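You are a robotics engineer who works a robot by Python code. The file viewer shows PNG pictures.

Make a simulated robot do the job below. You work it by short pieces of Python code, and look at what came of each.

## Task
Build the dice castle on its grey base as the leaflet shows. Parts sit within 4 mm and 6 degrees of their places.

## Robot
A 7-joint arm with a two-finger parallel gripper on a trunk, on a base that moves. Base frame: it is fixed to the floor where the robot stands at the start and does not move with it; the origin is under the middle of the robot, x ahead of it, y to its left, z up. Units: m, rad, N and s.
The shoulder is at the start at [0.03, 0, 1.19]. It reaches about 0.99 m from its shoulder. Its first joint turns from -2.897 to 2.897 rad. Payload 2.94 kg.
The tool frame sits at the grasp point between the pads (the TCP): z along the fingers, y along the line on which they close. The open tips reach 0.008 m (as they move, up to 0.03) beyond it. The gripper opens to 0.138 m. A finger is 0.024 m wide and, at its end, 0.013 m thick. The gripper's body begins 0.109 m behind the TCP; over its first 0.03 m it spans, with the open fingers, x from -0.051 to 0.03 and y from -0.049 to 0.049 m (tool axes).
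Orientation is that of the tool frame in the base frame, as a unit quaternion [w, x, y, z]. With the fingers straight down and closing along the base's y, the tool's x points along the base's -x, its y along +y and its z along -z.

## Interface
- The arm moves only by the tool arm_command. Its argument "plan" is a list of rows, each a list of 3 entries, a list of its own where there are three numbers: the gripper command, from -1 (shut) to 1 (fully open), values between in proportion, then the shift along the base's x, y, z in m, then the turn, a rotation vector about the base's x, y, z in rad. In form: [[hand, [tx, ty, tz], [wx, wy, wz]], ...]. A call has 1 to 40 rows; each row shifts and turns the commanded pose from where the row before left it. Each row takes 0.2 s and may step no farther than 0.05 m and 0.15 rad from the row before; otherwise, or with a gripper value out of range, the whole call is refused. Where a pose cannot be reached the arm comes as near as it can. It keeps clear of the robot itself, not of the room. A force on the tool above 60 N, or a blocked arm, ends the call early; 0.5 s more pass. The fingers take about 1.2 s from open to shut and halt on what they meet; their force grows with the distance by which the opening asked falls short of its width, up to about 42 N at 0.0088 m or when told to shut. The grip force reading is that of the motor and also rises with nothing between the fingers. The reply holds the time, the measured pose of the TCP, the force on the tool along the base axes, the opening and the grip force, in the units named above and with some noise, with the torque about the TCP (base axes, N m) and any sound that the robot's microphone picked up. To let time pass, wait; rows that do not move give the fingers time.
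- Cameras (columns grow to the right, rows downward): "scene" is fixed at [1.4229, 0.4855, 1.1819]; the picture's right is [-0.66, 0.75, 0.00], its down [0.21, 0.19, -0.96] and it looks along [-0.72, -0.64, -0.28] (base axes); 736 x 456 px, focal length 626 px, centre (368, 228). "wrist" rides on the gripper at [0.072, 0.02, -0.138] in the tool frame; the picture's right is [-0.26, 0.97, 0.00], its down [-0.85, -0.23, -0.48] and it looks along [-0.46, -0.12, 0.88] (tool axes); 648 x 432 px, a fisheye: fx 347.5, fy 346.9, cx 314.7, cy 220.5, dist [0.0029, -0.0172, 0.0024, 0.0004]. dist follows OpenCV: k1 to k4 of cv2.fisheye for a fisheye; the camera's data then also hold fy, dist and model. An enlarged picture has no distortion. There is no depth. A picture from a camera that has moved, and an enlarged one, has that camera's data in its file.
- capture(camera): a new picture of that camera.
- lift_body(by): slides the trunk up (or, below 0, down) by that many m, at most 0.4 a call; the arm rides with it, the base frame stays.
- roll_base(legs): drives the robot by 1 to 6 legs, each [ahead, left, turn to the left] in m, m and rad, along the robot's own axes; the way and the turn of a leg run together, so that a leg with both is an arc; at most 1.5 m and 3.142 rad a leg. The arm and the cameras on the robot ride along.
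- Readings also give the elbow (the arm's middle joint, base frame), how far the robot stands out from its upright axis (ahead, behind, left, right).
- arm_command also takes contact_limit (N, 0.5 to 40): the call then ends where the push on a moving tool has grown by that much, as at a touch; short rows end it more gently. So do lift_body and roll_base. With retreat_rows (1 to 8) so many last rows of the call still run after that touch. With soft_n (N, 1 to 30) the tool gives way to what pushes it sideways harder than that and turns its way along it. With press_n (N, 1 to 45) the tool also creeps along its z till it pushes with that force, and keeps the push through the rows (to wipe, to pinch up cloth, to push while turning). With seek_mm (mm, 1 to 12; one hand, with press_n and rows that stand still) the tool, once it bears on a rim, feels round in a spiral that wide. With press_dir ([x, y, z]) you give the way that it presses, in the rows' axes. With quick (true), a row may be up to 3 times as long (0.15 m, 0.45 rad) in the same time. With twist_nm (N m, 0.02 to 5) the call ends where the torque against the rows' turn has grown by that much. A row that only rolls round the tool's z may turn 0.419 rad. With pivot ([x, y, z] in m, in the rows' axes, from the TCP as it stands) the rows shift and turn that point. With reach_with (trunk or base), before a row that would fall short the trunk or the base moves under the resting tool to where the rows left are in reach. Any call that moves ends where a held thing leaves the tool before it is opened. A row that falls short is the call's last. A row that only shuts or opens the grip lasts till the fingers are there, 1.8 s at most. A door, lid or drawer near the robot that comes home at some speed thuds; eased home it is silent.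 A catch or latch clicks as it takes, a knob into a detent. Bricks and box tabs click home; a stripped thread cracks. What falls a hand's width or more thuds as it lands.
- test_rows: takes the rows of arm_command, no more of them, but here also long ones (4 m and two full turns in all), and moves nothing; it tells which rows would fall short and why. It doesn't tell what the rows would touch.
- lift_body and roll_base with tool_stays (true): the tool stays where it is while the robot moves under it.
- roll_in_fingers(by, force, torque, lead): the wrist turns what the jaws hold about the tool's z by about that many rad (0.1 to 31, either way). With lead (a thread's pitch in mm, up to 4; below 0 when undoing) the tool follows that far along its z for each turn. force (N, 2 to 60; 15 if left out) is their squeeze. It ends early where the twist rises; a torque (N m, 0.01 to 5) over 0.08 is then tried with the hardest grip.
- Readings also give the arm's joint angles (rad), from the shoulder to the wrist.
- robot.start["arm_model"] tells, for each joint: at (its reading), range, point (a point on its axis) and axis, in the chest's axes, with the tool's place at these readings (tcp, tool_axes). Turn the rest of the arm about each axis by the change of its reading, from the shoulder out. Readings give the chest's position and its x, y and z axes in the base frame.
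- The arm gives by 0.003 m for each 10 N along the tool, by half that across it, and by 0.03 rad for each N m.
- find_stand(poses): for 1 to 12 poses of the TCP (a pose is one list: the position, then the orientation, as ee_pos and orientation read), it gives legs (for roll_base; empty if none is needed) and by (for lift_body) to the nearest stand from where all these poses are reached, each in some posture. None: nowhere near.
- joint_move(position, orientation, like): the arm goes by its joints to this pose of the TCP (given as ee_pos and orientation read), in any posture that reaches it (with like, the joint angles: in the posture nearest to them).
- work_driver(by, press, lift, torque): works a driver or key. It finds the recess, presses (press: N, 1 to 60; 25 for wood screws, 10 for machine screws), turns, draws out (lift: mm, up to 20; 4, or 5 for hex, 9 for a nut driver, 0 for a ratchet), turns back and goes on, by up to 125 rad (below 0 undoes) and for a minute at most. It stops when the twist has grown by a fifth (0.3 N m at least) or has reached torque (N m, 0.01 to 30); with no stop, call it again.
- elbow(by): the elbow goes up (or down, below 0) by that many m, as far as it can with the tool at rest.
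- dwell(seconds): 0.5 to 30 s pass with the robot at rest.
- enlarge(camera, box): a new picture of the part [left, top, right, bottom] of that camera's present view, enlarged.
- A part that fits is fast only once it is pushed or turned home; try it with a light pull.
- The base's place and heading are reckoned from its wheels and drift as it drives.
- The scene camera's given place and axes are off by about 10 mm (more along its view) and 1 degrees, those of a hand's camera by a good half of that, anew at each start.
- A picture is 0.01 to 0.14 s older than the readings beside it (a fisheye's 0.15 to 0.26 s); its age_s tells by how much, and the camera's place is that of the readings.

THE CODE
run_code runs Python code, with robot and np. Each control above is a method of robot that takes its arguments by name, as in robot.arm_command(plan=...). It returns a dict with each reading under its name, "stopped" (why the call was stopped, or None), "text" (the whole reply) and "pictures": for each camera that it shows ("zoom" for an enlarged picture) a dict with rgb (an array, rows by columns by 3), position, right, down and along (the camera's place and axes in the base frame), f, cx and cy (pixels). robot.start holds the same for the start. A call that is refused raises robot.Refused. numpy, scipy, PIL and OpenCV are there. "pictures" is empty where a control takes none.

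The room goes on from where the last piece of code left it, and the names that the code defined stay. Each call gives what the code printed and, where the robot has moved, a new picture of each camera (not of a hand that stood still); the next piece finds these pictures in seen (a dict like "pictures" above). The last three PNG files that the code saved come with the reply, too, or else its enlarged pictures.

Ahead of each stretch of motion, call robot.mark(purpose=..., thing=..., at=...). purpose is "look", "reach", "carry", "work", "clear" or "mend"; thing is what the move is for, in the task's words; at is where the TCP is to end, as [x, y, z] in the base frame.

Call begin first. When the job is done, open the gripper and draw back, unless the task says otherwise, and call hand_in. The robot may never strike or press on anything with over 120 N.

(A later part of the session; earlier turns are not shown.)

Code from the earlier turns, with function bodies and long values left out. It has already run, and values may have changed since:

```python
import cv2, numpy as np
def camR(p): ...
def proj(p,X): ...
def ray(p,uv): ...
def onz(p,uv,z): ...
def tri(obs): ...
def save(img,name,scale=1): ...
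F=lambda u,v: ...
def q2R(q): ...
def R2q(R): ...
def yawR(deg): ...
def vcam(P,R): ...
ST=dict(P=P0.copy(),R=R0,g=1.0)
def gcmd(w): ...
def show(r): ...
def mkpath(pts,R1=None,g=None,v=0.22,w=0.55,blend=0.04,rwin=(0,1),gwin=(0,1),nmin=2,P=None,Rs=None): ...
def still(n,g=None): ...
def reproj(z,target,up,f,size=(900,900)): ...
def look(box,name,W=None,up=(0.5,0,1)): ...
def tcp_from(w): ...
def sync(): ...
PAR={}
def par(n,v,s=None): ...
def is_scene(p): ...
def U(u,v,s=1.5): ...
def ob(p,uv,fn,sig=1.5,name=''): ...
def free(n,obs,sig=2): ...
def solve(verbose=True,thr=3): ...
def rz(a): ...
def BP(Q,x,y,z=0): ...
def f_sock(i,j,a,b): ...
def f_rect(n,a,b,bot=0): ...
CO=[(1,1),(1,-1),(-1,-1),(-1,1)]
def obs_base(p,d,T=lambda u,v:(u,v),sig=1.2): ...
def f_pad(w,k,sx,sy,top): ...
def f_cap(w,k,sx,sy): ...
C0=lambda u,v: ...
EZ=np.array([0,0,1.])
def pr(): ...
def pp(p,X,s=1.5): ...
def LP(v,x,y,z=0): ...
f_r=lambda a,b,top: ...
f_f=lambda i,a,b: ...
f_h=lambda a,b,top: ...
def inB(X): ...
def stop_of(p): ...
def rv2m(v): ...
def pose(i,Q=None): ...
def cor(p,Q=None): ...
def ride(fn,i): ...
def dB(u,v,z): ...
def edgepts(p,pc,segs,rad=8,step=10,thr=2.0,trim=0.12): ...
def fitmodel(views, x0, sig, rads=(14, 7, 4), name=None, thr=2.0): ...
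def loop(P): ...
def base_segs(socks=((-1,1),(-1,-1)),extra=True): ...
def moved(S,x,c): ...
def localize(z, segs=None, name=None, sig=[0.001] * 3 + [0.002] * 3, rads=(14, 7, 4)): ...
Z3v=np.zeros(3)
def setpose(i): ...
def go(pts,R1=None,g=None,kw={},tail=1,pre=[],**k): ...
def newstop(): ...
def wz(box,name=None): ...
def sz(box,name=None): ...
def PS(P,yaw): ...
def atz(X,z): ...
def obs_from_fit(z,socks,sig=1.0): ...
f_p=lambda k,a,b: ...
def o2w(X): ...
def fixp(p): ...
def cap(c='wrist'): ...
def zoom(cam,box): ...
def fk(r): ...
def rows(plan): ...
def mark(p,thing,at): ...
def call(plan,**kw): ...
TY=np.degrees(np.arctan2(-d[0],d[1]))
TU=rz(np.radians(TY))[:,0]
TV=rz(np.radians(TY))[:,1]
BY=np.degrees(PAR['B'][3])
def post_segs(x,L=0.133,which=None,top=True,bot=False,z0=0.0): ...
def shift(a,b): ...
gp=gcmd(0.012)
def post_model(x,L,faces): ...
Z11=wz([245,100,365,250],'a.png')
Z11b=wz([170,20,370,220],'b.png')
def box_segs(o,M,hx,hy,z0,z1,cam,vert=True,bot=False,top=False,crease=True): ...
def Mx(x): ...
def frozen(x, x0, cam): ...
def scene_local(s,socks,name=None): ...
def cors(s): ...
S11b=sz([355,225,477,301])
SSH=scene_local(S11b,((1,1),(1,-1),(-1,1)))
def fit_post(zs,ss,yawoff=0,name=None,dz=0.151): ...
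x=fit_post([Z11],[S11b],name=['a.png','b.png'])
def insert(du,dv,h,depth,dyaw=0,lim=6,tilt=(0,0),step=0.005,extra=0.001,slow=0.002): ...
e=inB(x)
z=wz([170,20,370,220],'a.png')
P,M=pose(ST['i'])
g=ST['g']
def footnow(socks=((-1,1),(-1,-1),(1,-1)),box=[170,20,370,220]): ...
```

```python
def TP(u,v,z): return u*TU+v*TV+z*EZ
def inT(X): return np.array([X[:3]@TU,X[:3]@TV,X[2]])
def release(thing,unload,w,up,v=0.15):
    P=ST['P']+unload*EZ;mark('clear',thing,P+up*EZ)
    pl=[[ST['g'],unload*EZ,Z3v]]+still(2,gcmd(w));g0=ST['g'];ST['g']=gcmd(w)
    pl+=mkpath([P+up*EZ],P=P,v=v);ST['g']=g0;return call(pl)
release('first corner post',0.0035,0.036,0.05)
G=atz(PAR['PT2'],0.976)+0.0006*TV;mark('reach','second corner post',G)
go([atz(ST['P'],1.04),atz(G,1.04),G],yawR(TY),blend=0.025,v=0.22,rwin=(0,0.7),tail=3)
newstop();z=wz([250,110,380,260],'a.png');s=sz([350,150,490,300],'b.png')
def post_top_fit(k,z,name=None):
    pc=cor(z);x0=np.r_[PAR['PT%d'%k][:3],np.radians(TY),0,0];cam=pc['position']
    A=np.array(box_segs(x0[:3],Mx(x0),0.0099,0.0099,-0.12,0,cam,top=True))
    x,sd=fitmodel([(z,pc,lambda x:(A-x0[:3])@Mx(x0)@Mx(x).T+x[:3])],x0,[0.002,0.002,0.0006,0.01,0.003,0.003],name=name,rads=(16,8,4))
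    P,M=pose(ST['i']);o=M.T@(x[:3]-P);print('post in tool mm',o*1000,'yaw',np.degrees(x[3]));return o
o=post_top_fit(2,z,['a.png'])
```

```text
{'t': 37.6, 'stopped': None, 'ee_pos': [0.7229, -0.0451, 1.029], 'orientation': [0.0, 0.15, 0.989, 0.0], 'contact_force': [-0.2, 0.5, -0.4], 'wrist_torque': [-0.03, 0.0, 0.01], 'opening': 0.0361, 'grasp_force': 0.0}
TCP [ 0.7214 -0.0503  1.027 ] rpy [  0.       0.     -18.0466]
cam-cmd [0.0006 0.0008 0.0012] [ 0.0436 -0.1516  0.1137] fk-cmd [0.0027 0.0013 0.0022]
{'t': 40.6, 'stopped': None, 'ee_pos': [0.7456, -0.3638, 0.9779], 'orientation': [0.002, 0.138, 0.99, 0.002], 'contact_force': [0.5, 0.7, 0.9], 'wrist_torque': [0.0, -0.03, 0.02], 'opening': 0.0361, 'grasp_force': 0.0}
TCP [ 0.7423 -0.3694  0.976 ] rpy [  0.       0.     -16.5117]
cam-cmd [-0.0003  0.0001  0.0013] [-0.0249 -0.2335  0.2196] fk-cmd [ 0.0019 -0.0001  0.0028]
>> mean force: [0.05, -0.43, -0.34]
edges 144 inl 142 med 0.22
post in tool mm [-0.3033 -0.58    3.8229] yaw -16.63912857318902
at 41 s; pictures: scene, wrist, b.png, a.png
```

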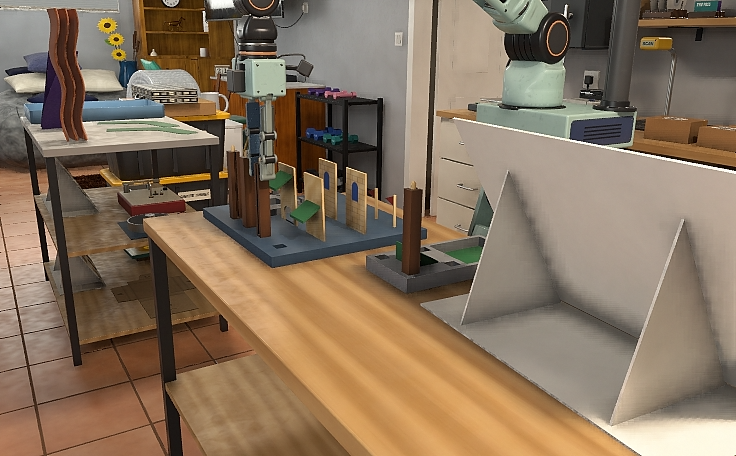

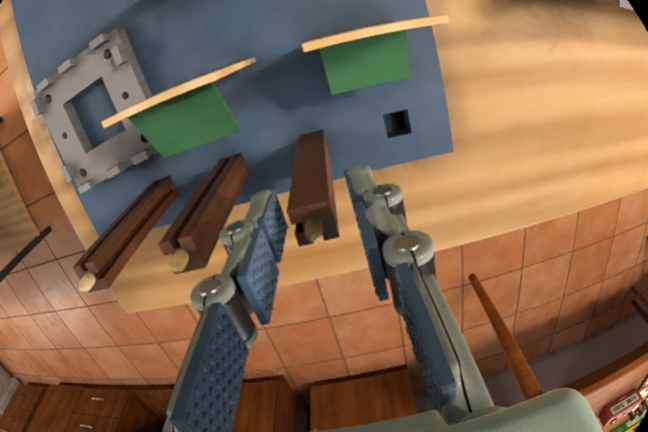

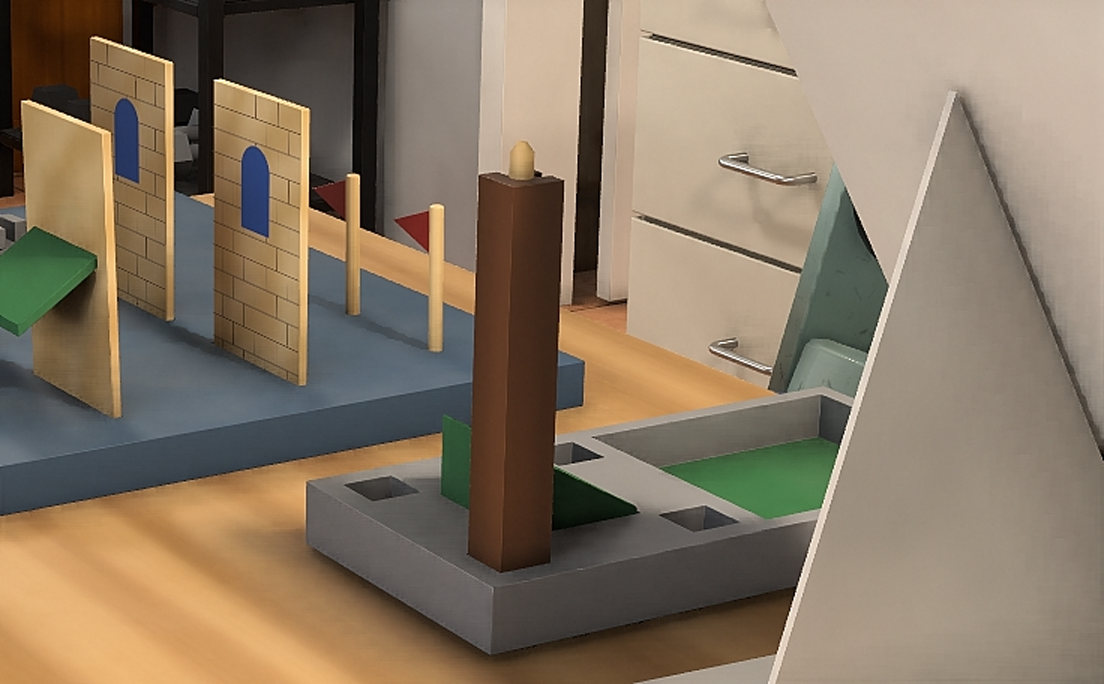

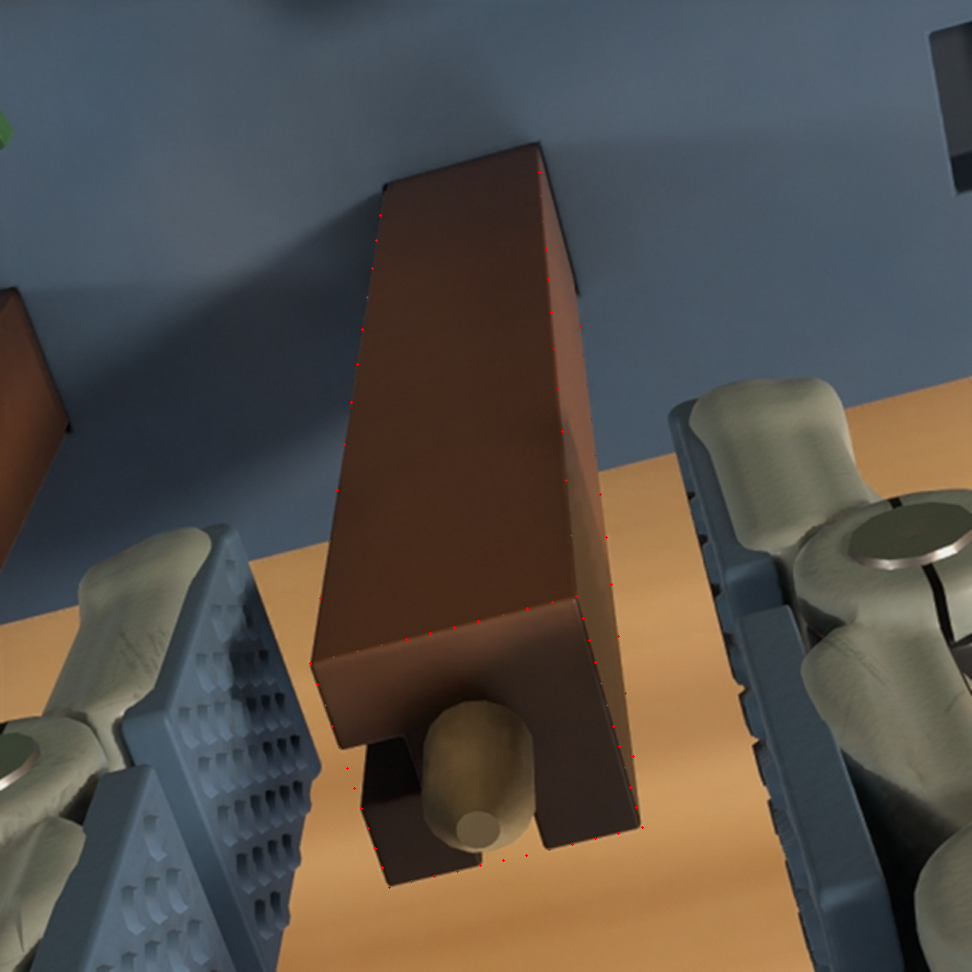

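```python
ST['P']=ST['P']+0.0013*EZ
call([[gcmd(0.026),ST['R'].apply([o[0],o[1],o[2]-0.0027]),Z3v]]+still(2,gp))
P=ST['P'].copy();Tg=BP(PAR,-0.04,0.04,0);mark('carry','second corner post',atz(Tg,0.978));t=inT(P);print(t,inT(Tg))
go([atz(P,1.045),TP(t[0],0.0,1.045),atz(Tg,1.045),atz(Tg,1.005)],yawR(BY),blend=0.035,v=0.17,rwin=(0.2,0.8),tail=3)
newstop();za=wz([245,100,365,250]);zb=wz([180,60,390,270]);s=sz([370,215,492,291])
localize(zb,base_segs(((-1,-1),),True),name=['c.png'])
x=fit_post([za],[s],name=['a.png','b.png'],dz=0.1517)
```

```text
{'t': 41.7, 'stopped': None, 'ee_pos': [0.7455, -0.3643, 0.9766], 'orientation': [0.002, 0.138, 0.99, 0.002], 'contact_force': [-0.2, -0.5, 0.4], 'wrist_torque': [0.01, 0.02, 0.0], 'opening': 0.0197, 'grasp_force': 32.8}
TCP [ 0.7425 -0.37    0.9762] rpy [  0.       0.     -16.5117]
cam-cmd [ 0.0005 -0.0006 -0.0001] [ 0.1573 -0.2274  0.1568] fk-cmd [ 0.0016 -0.0005  0.0003]
>> mean force: [0.18, -0.16, 0.21]
[ 0.817  -0.1438  0.9762] [0.6253 0.1589 0.8446]
{'t': 46.2, 'stopped': None, 'ee_pos': [0.6454, -0.0201, 1.0049], 'orientation': [0.0, 0.151, 0.988, 0.002], 'contact_force': [0.4, -0.4, -0.9], 'wrist_torque': [0.01, -0.03, 0.02], 'opening': 0.0197, 'grasp_force': 32.7}
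TCP [ 0.6447 -0.0254  1.005 ] rpy [  0.       0.     -18.0466]
cam-cmd [-0.0003 -0.0014 -0.0008] [ 0.0663 -0.0552  0.2201] fk-cmd [ 0.0016  0.0007 -0.0005]
>> mean force: [0.39, -0.18, -0.6]
edges 156 inl 156 med 0.1
pose err [ 0.0008  0.0004 -0.0005  0.0003 -0.0009 -0.0004] sd [0.0003 0.0003 0.0003 0.0019 0.0018 0.0014]
edges 143 inl 137 med 0.29
foot in B (mm) [-40.0273  39.2797   7.3461] sd [0.1133 0.1006 0.1809] yaw err -0.07680930655720175 0.2899915766822703 tilt(B) [0.0305 0.2227 0.    ] w [19.3868 19.7593] in tool [ 0.001  -0.0003  0.1518]
at 46 s; pictures: scene, wrist, c.png, a.png, b.png
```

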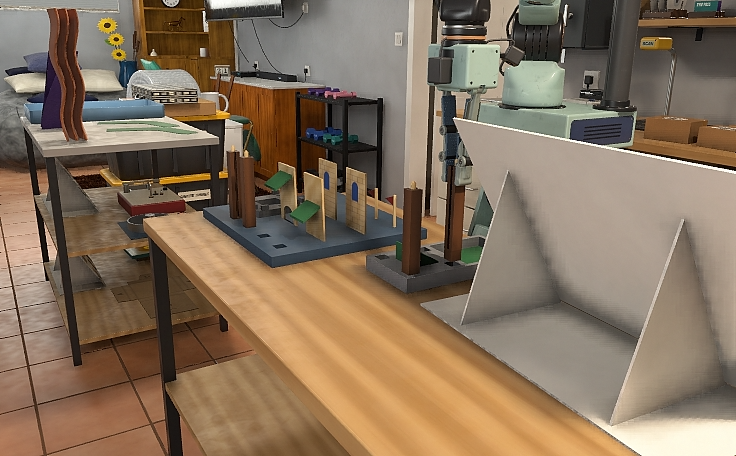

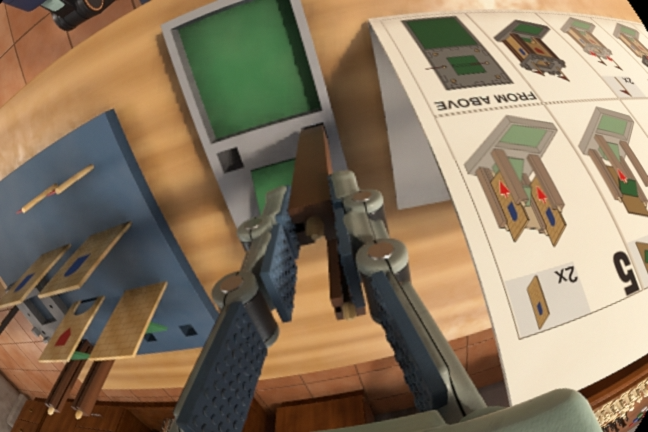

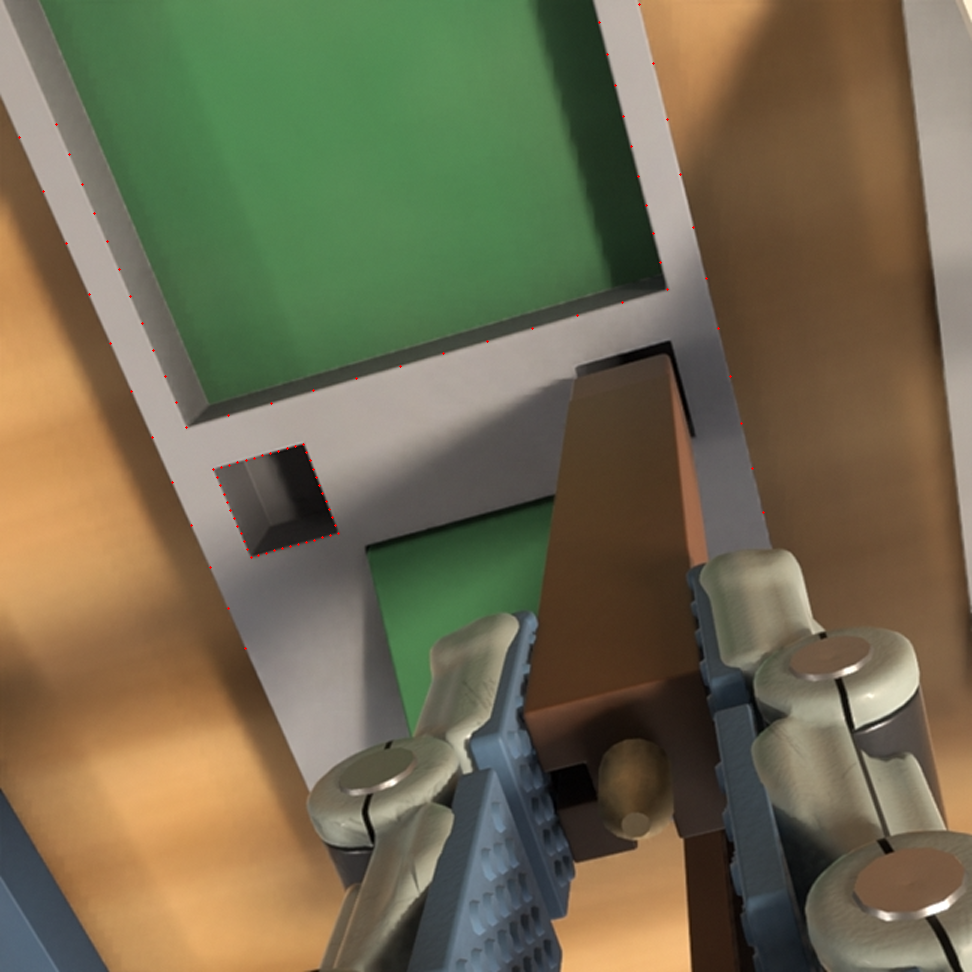

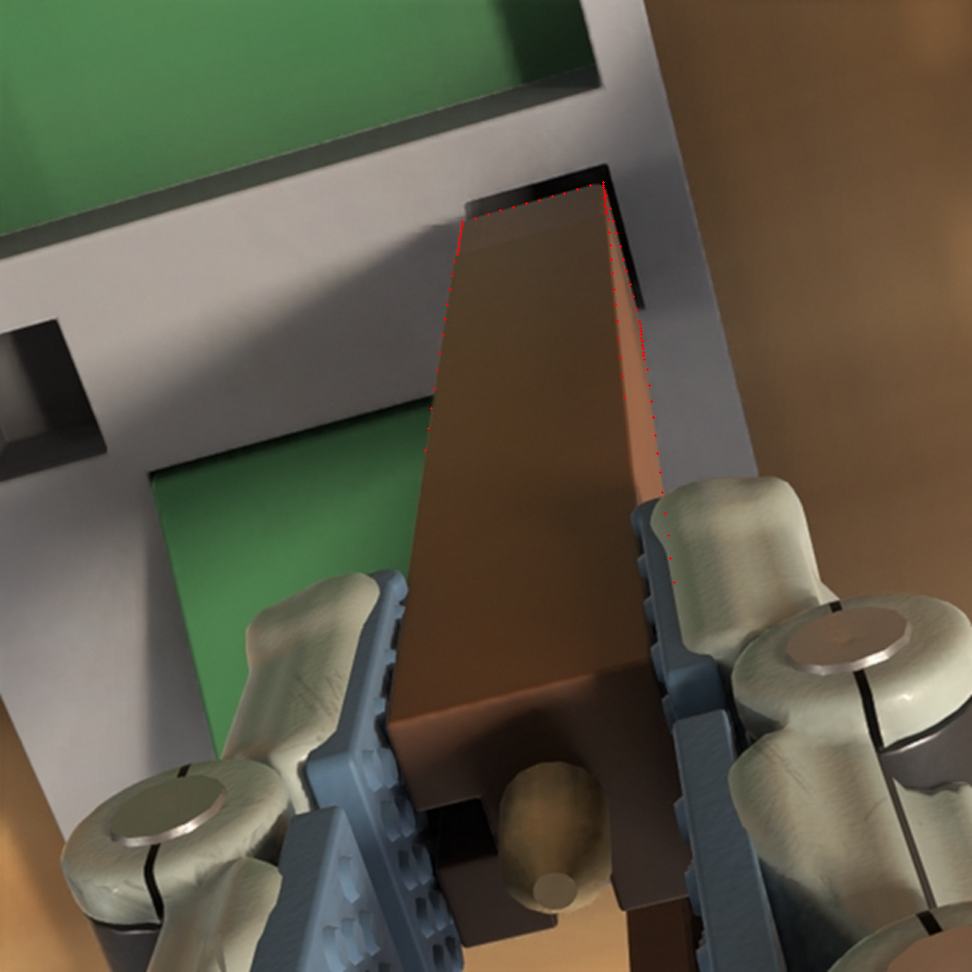

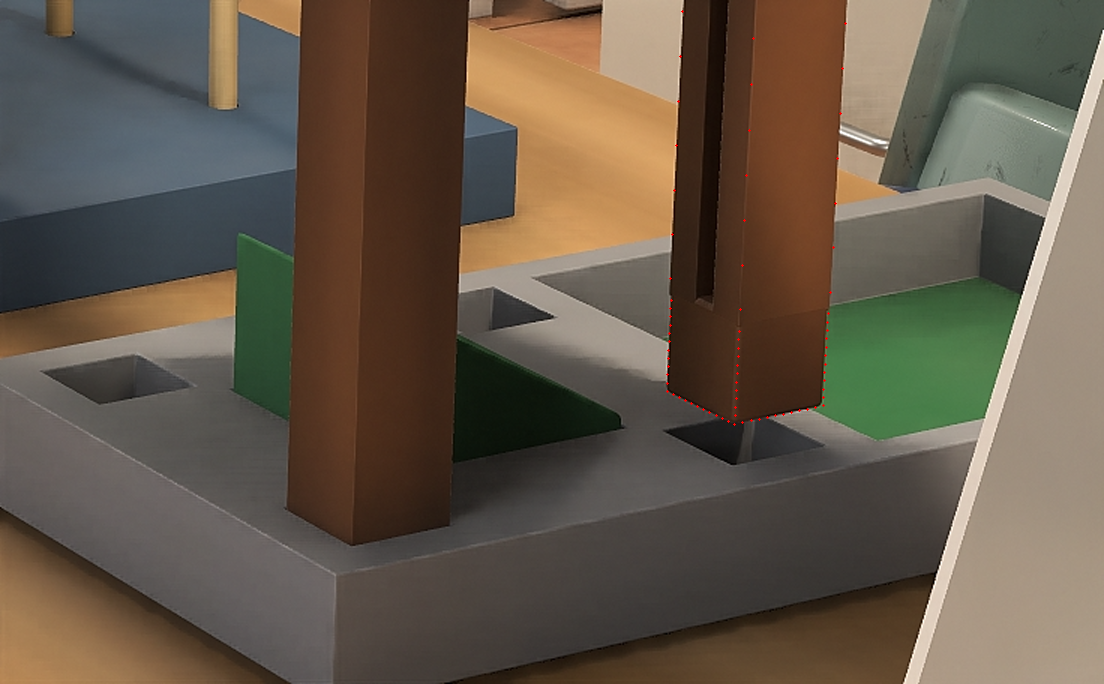

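```python
e=inB(x);insert(-0.0401-e[0],0.04-e[1],e[2],0.0195,extra=0.0025,lim=8)
footnow(((-1,-1),),[180,60,390,270]);s=sz([370,215,492,291],'b.png')
```

```text
{'t': 49.0, 'stopped': None, 'ee_pos': [0.6447, -0.0198, 0.9784], 'orientation': [0.0, 0.151, 0.988, 0.001], 'contact_force': [-1.0, -0.3, 6.9], 'wrist_torque': [-0.05, 0.08, 0.0], 'opening': 0.0197, 'grasp_force': 32.3}
TCP [ 0.6449 -0.0247  0.9757] rpy [  0.       0.     -18.0466]
cam-cmd [-0.0003 -0.      0.0029] [ 0.0391 -0.1447  0.1426] fk-cmd [0.0028 0.0007 0.0026]
>> mean force: [-0.94, -0.65, 6.64]
edges 158 inl 158 med 0.1
pose err [ 0.0006 -0.0007 -0.0023 -0.0003 -0.0005  0.0005] sd [0.0003 0.0003 0.0003 0.0019 0.0019 0.0013]
foot [-39.1198  40.3845 -20.0065]
at 49 s; pictures: scene, wrist, a.png, b.png
```

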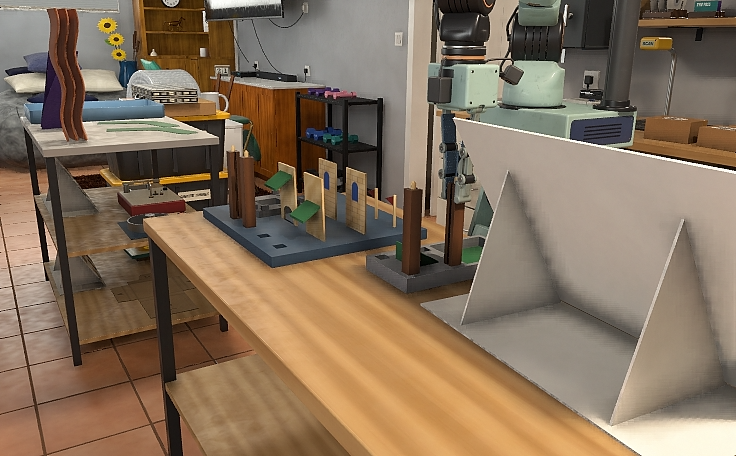

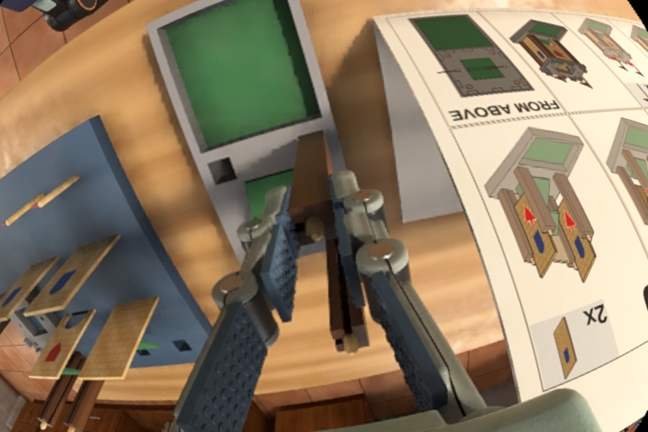

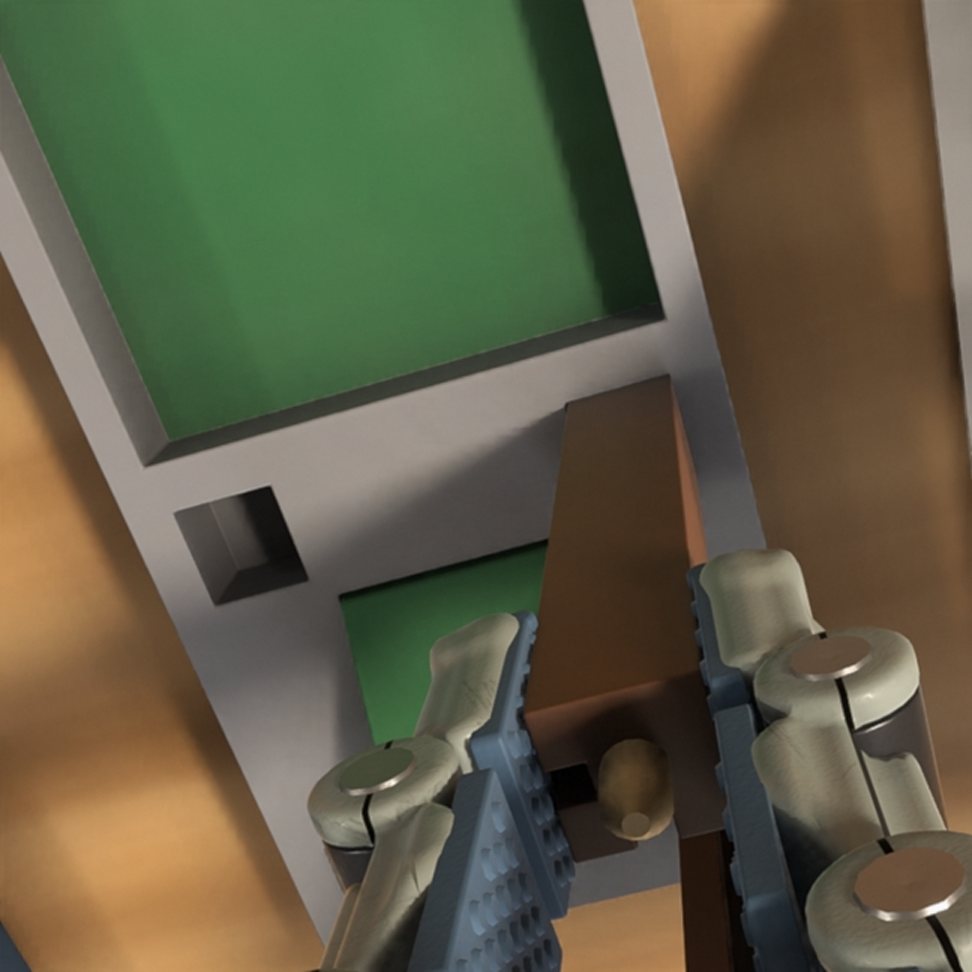

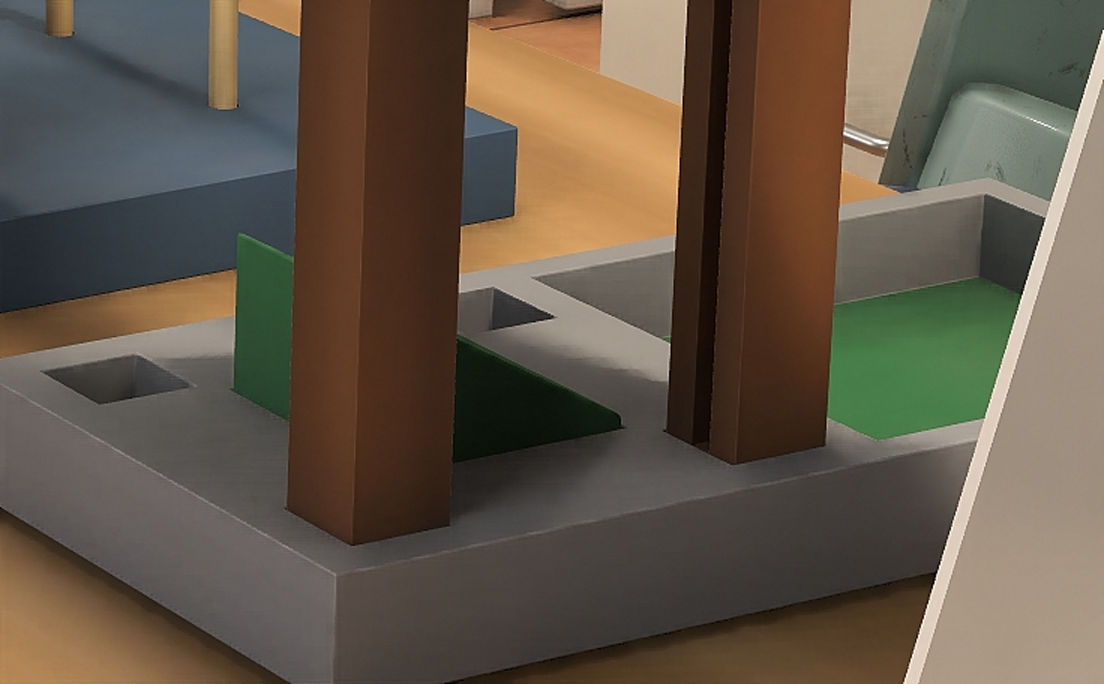

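```python
z=wz([405,5,600,125]);save(z['rgb'][::-1,::-1],'c.png',1.5)
release('second corner post',0.002,0.036,0.05)
G=atz(PAR['PT3'],0.976);mark('reach','third corner post',G)
go([atz(ST['P'],1.04),atz(G,1.04),G],yawR(TY+90),blend=0.025,v=0.22,w=0.72,rwin=(0,0.87),tail=3)
W12=newstop();Z12=wz([250,110,380,260],'a.png');S12=sz([215,120,345,265],'b.png')
o=post_top_fit(3,Z12,['a.png'])
```

```text
{'t': 50.7, 'stopped': None, 'ee_pos': [0.6461, -0.0185, 1.0263], 'orientation': [0.001, 0.154, 0.988, 0.0], 'contact_force': [-0.7, 0.0, 0.1], 'wrist_torque': [-0.02, -0.01, 0.0], 'opening': 0.036, 'grasp_force': 0.1}
TCP [ 0.6449 -0.0247  1.0277] rpy [  0.       0.     -18.0466]
cam-cmd [ 0.0008 -0.0003 -0.0014] [ 0.0888 -0.1184 -0.0372] fk-cmd [ 0.0019 -0.0002 -0.0002]
{'t': 54.8, 'stopped': None, 'ee_pos': [0.7262, -0.4317, 0.9749], 'orientation': [-0.001, -0.6, 0.8, 0.0], 'contact_force': [0.5, -0.4, -0.5], 'wrist_torque': [0.01, 0.02, -0.01], 'opening': 0.036, 'grasp_force': 0.1}
TCP [ 0.7223 -0.437   0.976 ] rpy [ 0.      0.     73.4883]
cam-cmd [-0.0004  0.0002 -0.0014] [ 0.0045  0.0509 -0.1125] fk-cmd [ 0.0011 -0.0014 -0.0009]
>> mean force: [0.16, -0.06, -0.07]
edges 148 inl 145 med 0.25
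post in tool mm [ 0.6506 -0.1625  1.7771] yaw -16.64526064170562
at 55 s; pictures: scene, wrist, c.png, b.png, a.png
```

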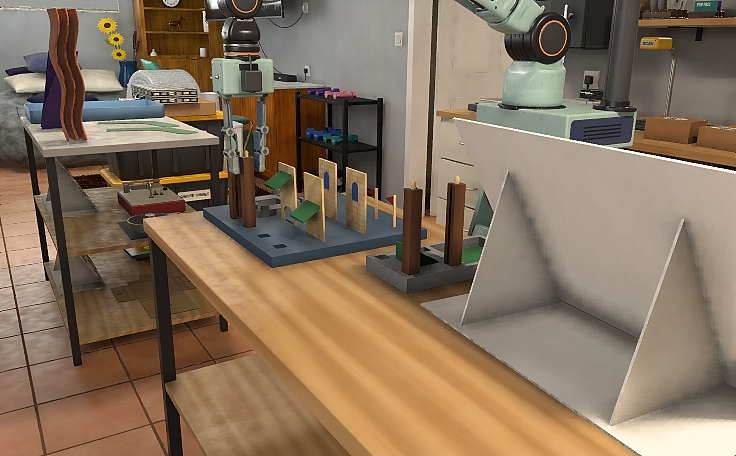

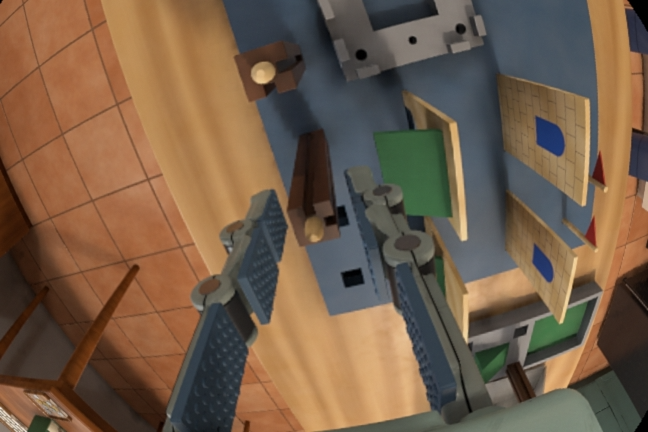

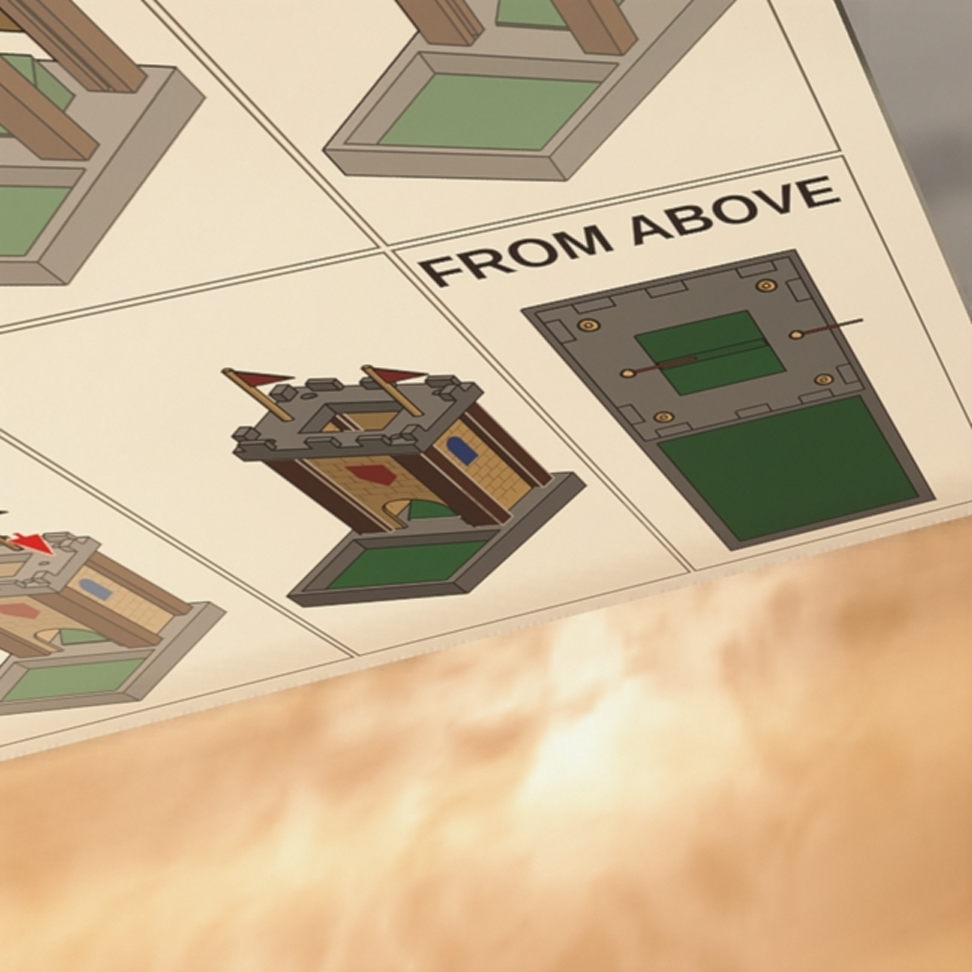

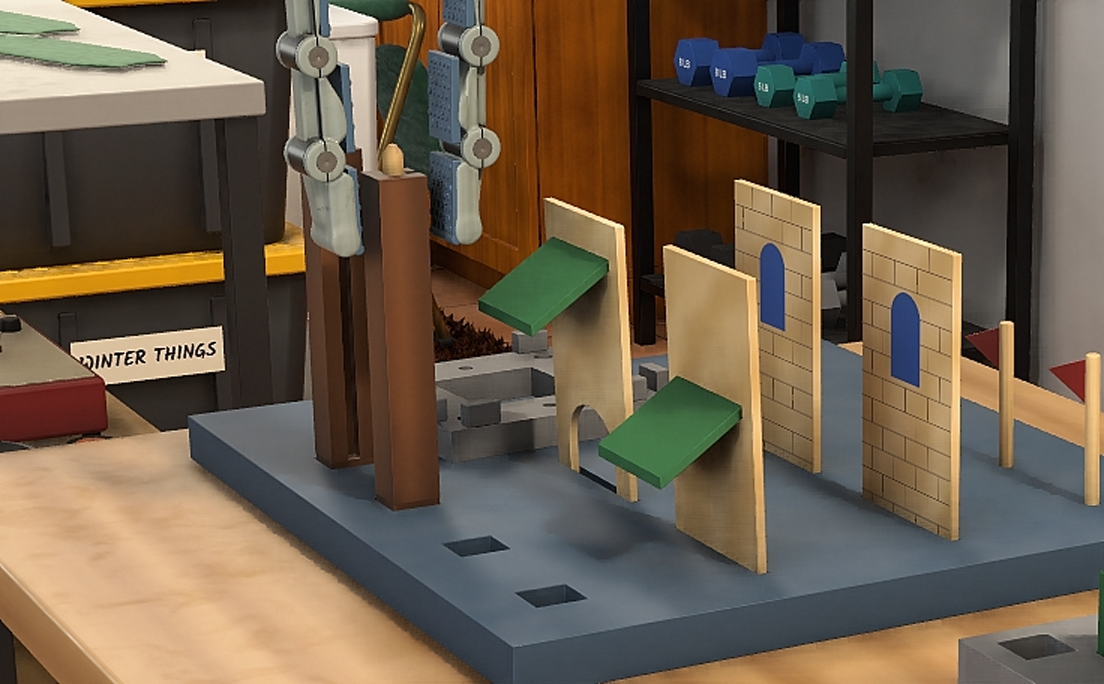

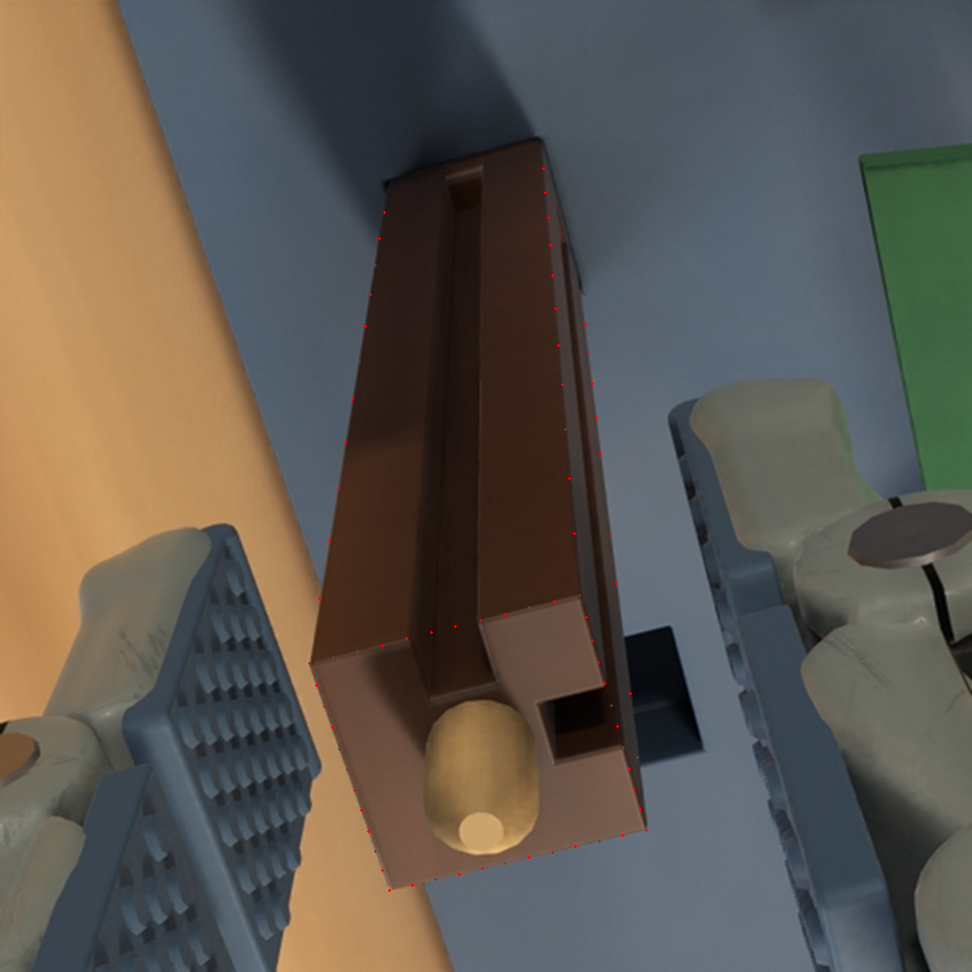

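```python
Z12b=wz([365,80,500,250]);Z12c=wz([485,60,620,325]);Z12d=wz([310,0,500,100])
call([[gcmd(0.026),ST['R'].apply([o[0]*0.5,o[1],o[2]-0.0027]),Z3v]]+still(2,gp))
P=ST['P'].copy();Tg=BP(PAR,0.04,-0.04,0);mark('carry','third corner post',atz(Tg,0.978));t=inT(P);print(t,inT(Tg))
go([atz(P,1.04),TP(t[0],-0.02,1.04),atz(Tg,1.04),atz(Tg,1.005)],yawR(BY),blend=0.03,v=0.17,w=0.72,rwin=(0.13,0.9),tail=3)
newstop();za=wz([245,100,365,250]);zb=wz([240,5,440,205]);s=sz([350,215,472,291])
localize(zb,base_segs(((-1,-1),),True),name=['c.png'])
x=fit_post([za],[s],name=['a.png','b.png'],dz=0.1517)
```

```text
{'t': 56.2, 'stopped': None, 'ee_pos': [0.7276, -0.4313, 0.9753], 'orientation': [0.001, -0.601, 0.799, 0.001], 'contact_force': [0.2, 0.6, 0.4], 'wrist_torque': [0.02, -0.08, 0.02], 'opening': 0.02, 'grasp_force': 32.7}
TCP [ 0.7224 -0.4374  0.9769] rpy [ 0.      0.     73.4883]
cam-cmd [ 0.0008  0.0006 -0.0004] [ 0.1185 -0.0342 -0.0846] fk-cmd [ 0.0019 -0.0004 -0.0001]
>> mean force: [0.43, 0.05, 0.36]
[ 0.8169 -0.214   0.9769] [0.7032 0.0768 0.8446]
{'t': 60.9, 'stopped': None, 'ee_pos': [0.6983, -0.1225, 1.0031], 'orientation': [0.0, 0.153, 0.988, 0.0], 'contact_force': [-0.1, -0.7, -1.1], 'wrist_torque': [0.01, 0.0, 0.01], 'opening': 0.02, 'grasp_force': 32.6}
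TCP [ 0.696  -0.1262  1.005 ] rpy [  0.       0.     -18.0466]
cam-cmd [ 0.0006 -0.0009 -0.0013] [ 0.0975  0.053  -0.0321] fk-cmd [ 0.0029 -0.001  -0.0002]
>> mean force: [0.77, 0.14, -0.35]
edges 101 inl 97 med 0.17
pose err [-0.0001  0.0003 -0.0008  0.     -0.0002 -0.0001] sd [0.0003 0.0003 0.0008 0.0019 0.0019 0.0015]
edges 131 inl 121 med 0.26
foot in B (mm) [ 40.0012 -39.6709   5.6553] sd [0.1136 0.112  0.1987] yaw err 0.024495517466732508 0.2838144090610295 tilt(B) [0.3902 0.3352 0.    ] w [19.6071 19.8359] in tool [0.0005 0.0006 0.1527]
at 61 s; pictures: scene, wrist, c.png, a.png, b.png
```

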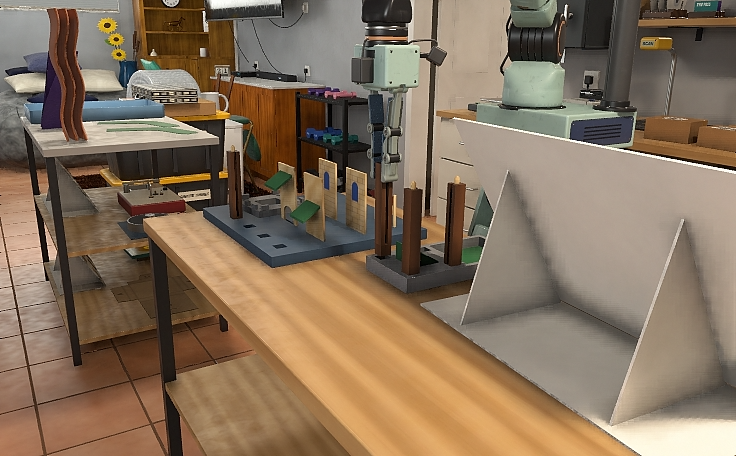

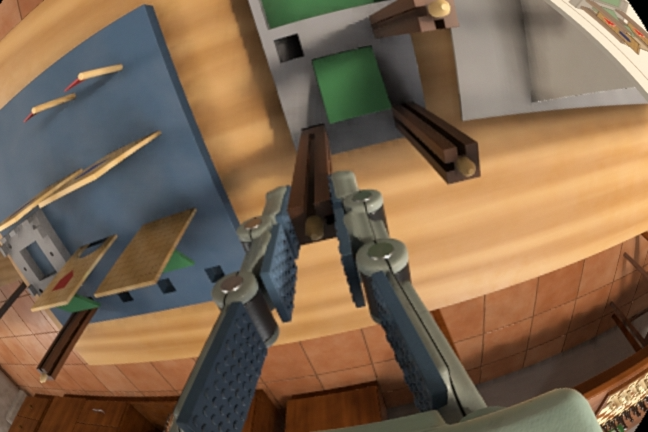

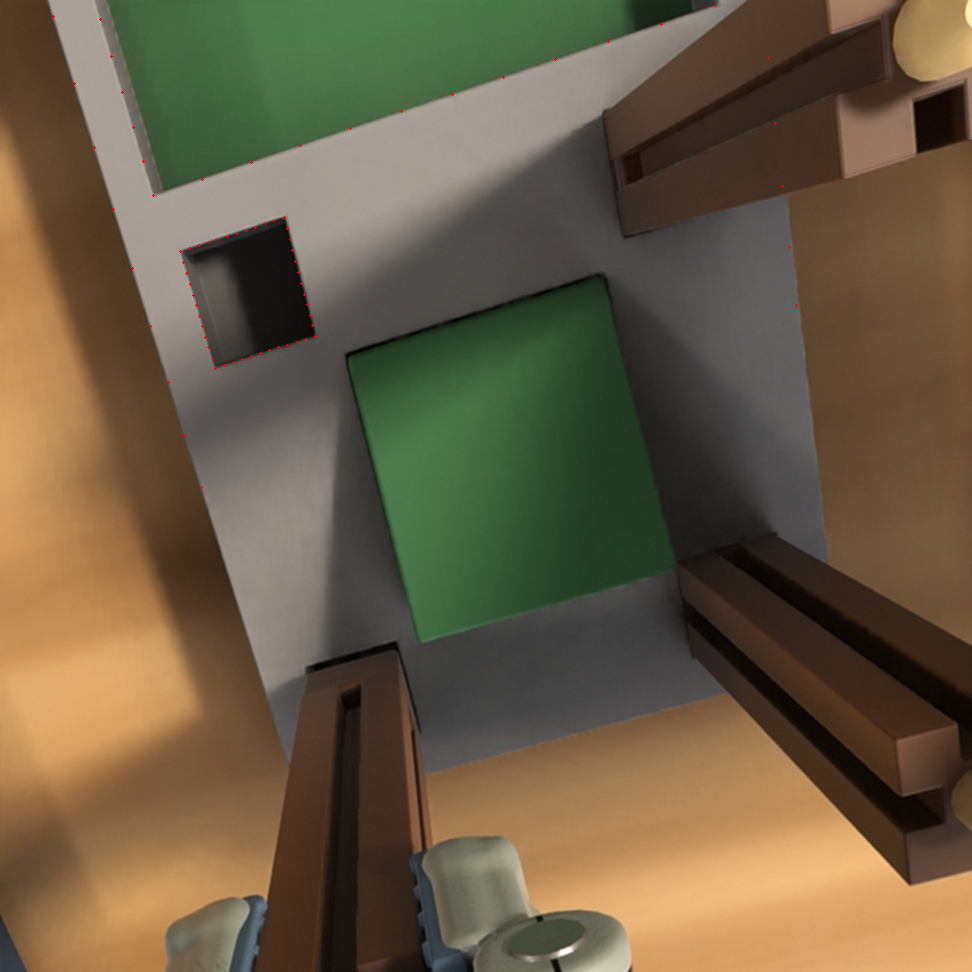

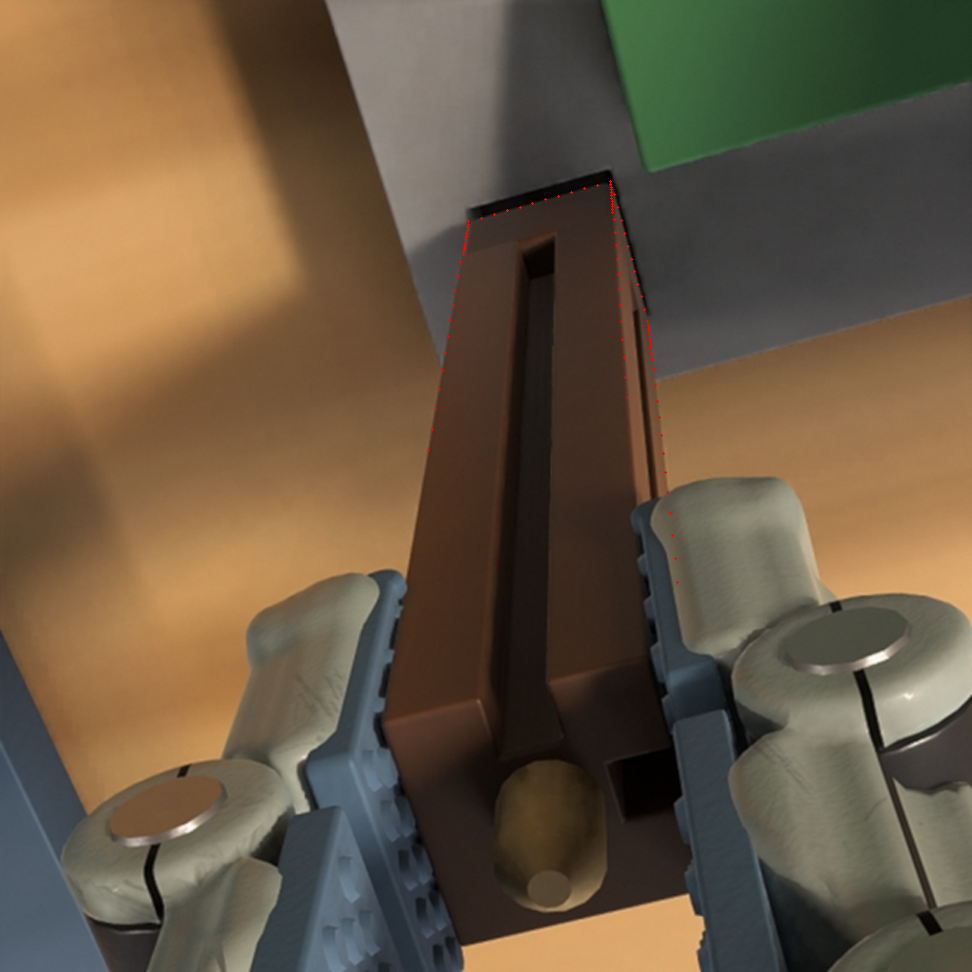

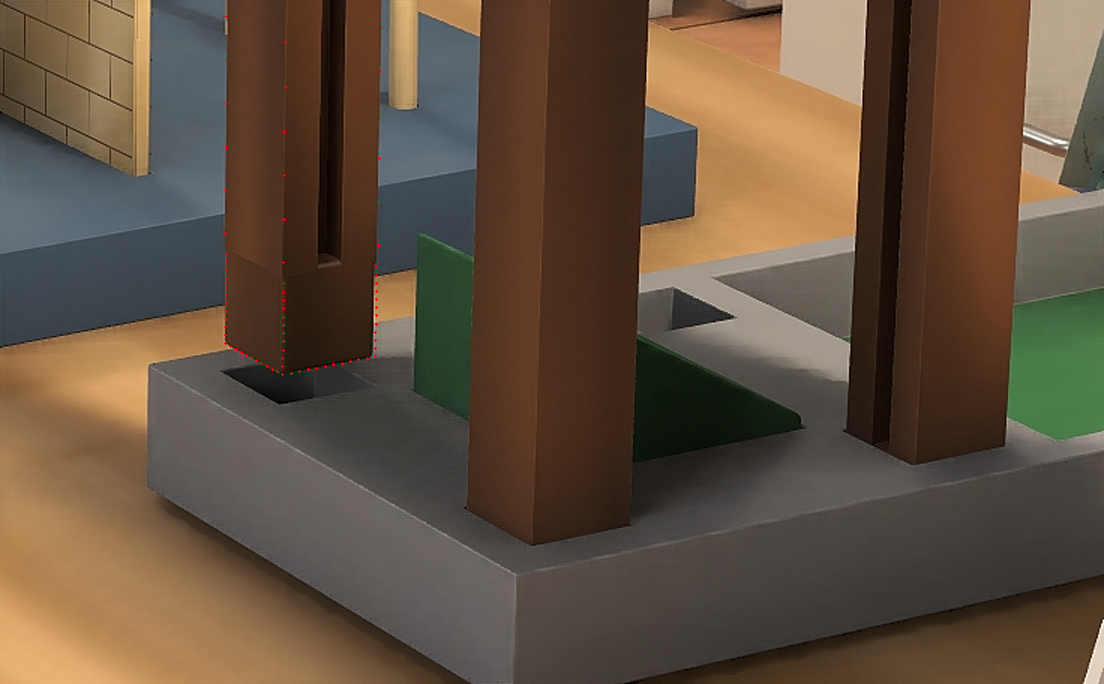

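```python
e=inB(x);insert(0.0399-e[0],-0.04-e[1],e[2],0.0195,extra=0.0025,lim=8)
footnow(((-1,-1),),[240,5,440,205]);s=sz([350,215,472,291],'b.png')
```

```text
{'t': 63.7, 'stopped': None, 'ee_pos': [0.6979, -0.1218, 0.9788], 'orientation': [0.001, 0.153, 0.988, 0.0], 'contact_force': [-0.2, -0.3, 3.6], 'wrist_torque': [-0.03, 0.03, -0.01], 'opening': 0.02, 'grasp_force': 31.9}
TCP [ 0.6958 -0.1265  0.9773] rpy [  0.       0.     -18.0466]
cam-cmd [0.0008 0.0008 0.0001] [ 0.0397 -0.0268  0.0731] fk-cmd [0.0028 0.0004 0.0025]
>> mean force: [-0.04, -0.06, 3.85]
edges 99 inl 98 med 0.22
pose err [-0.0005 -0.0007 -0.0008 -0.0004  0.0002  0.    ] sd [0.0003 0.0003 0.0006 0.0019 0.0019 0.0015]
foot [ 40.1755 -40.107  -19.6675]
at 64 s; pictures: scene, wrist, a.png, b.png
```

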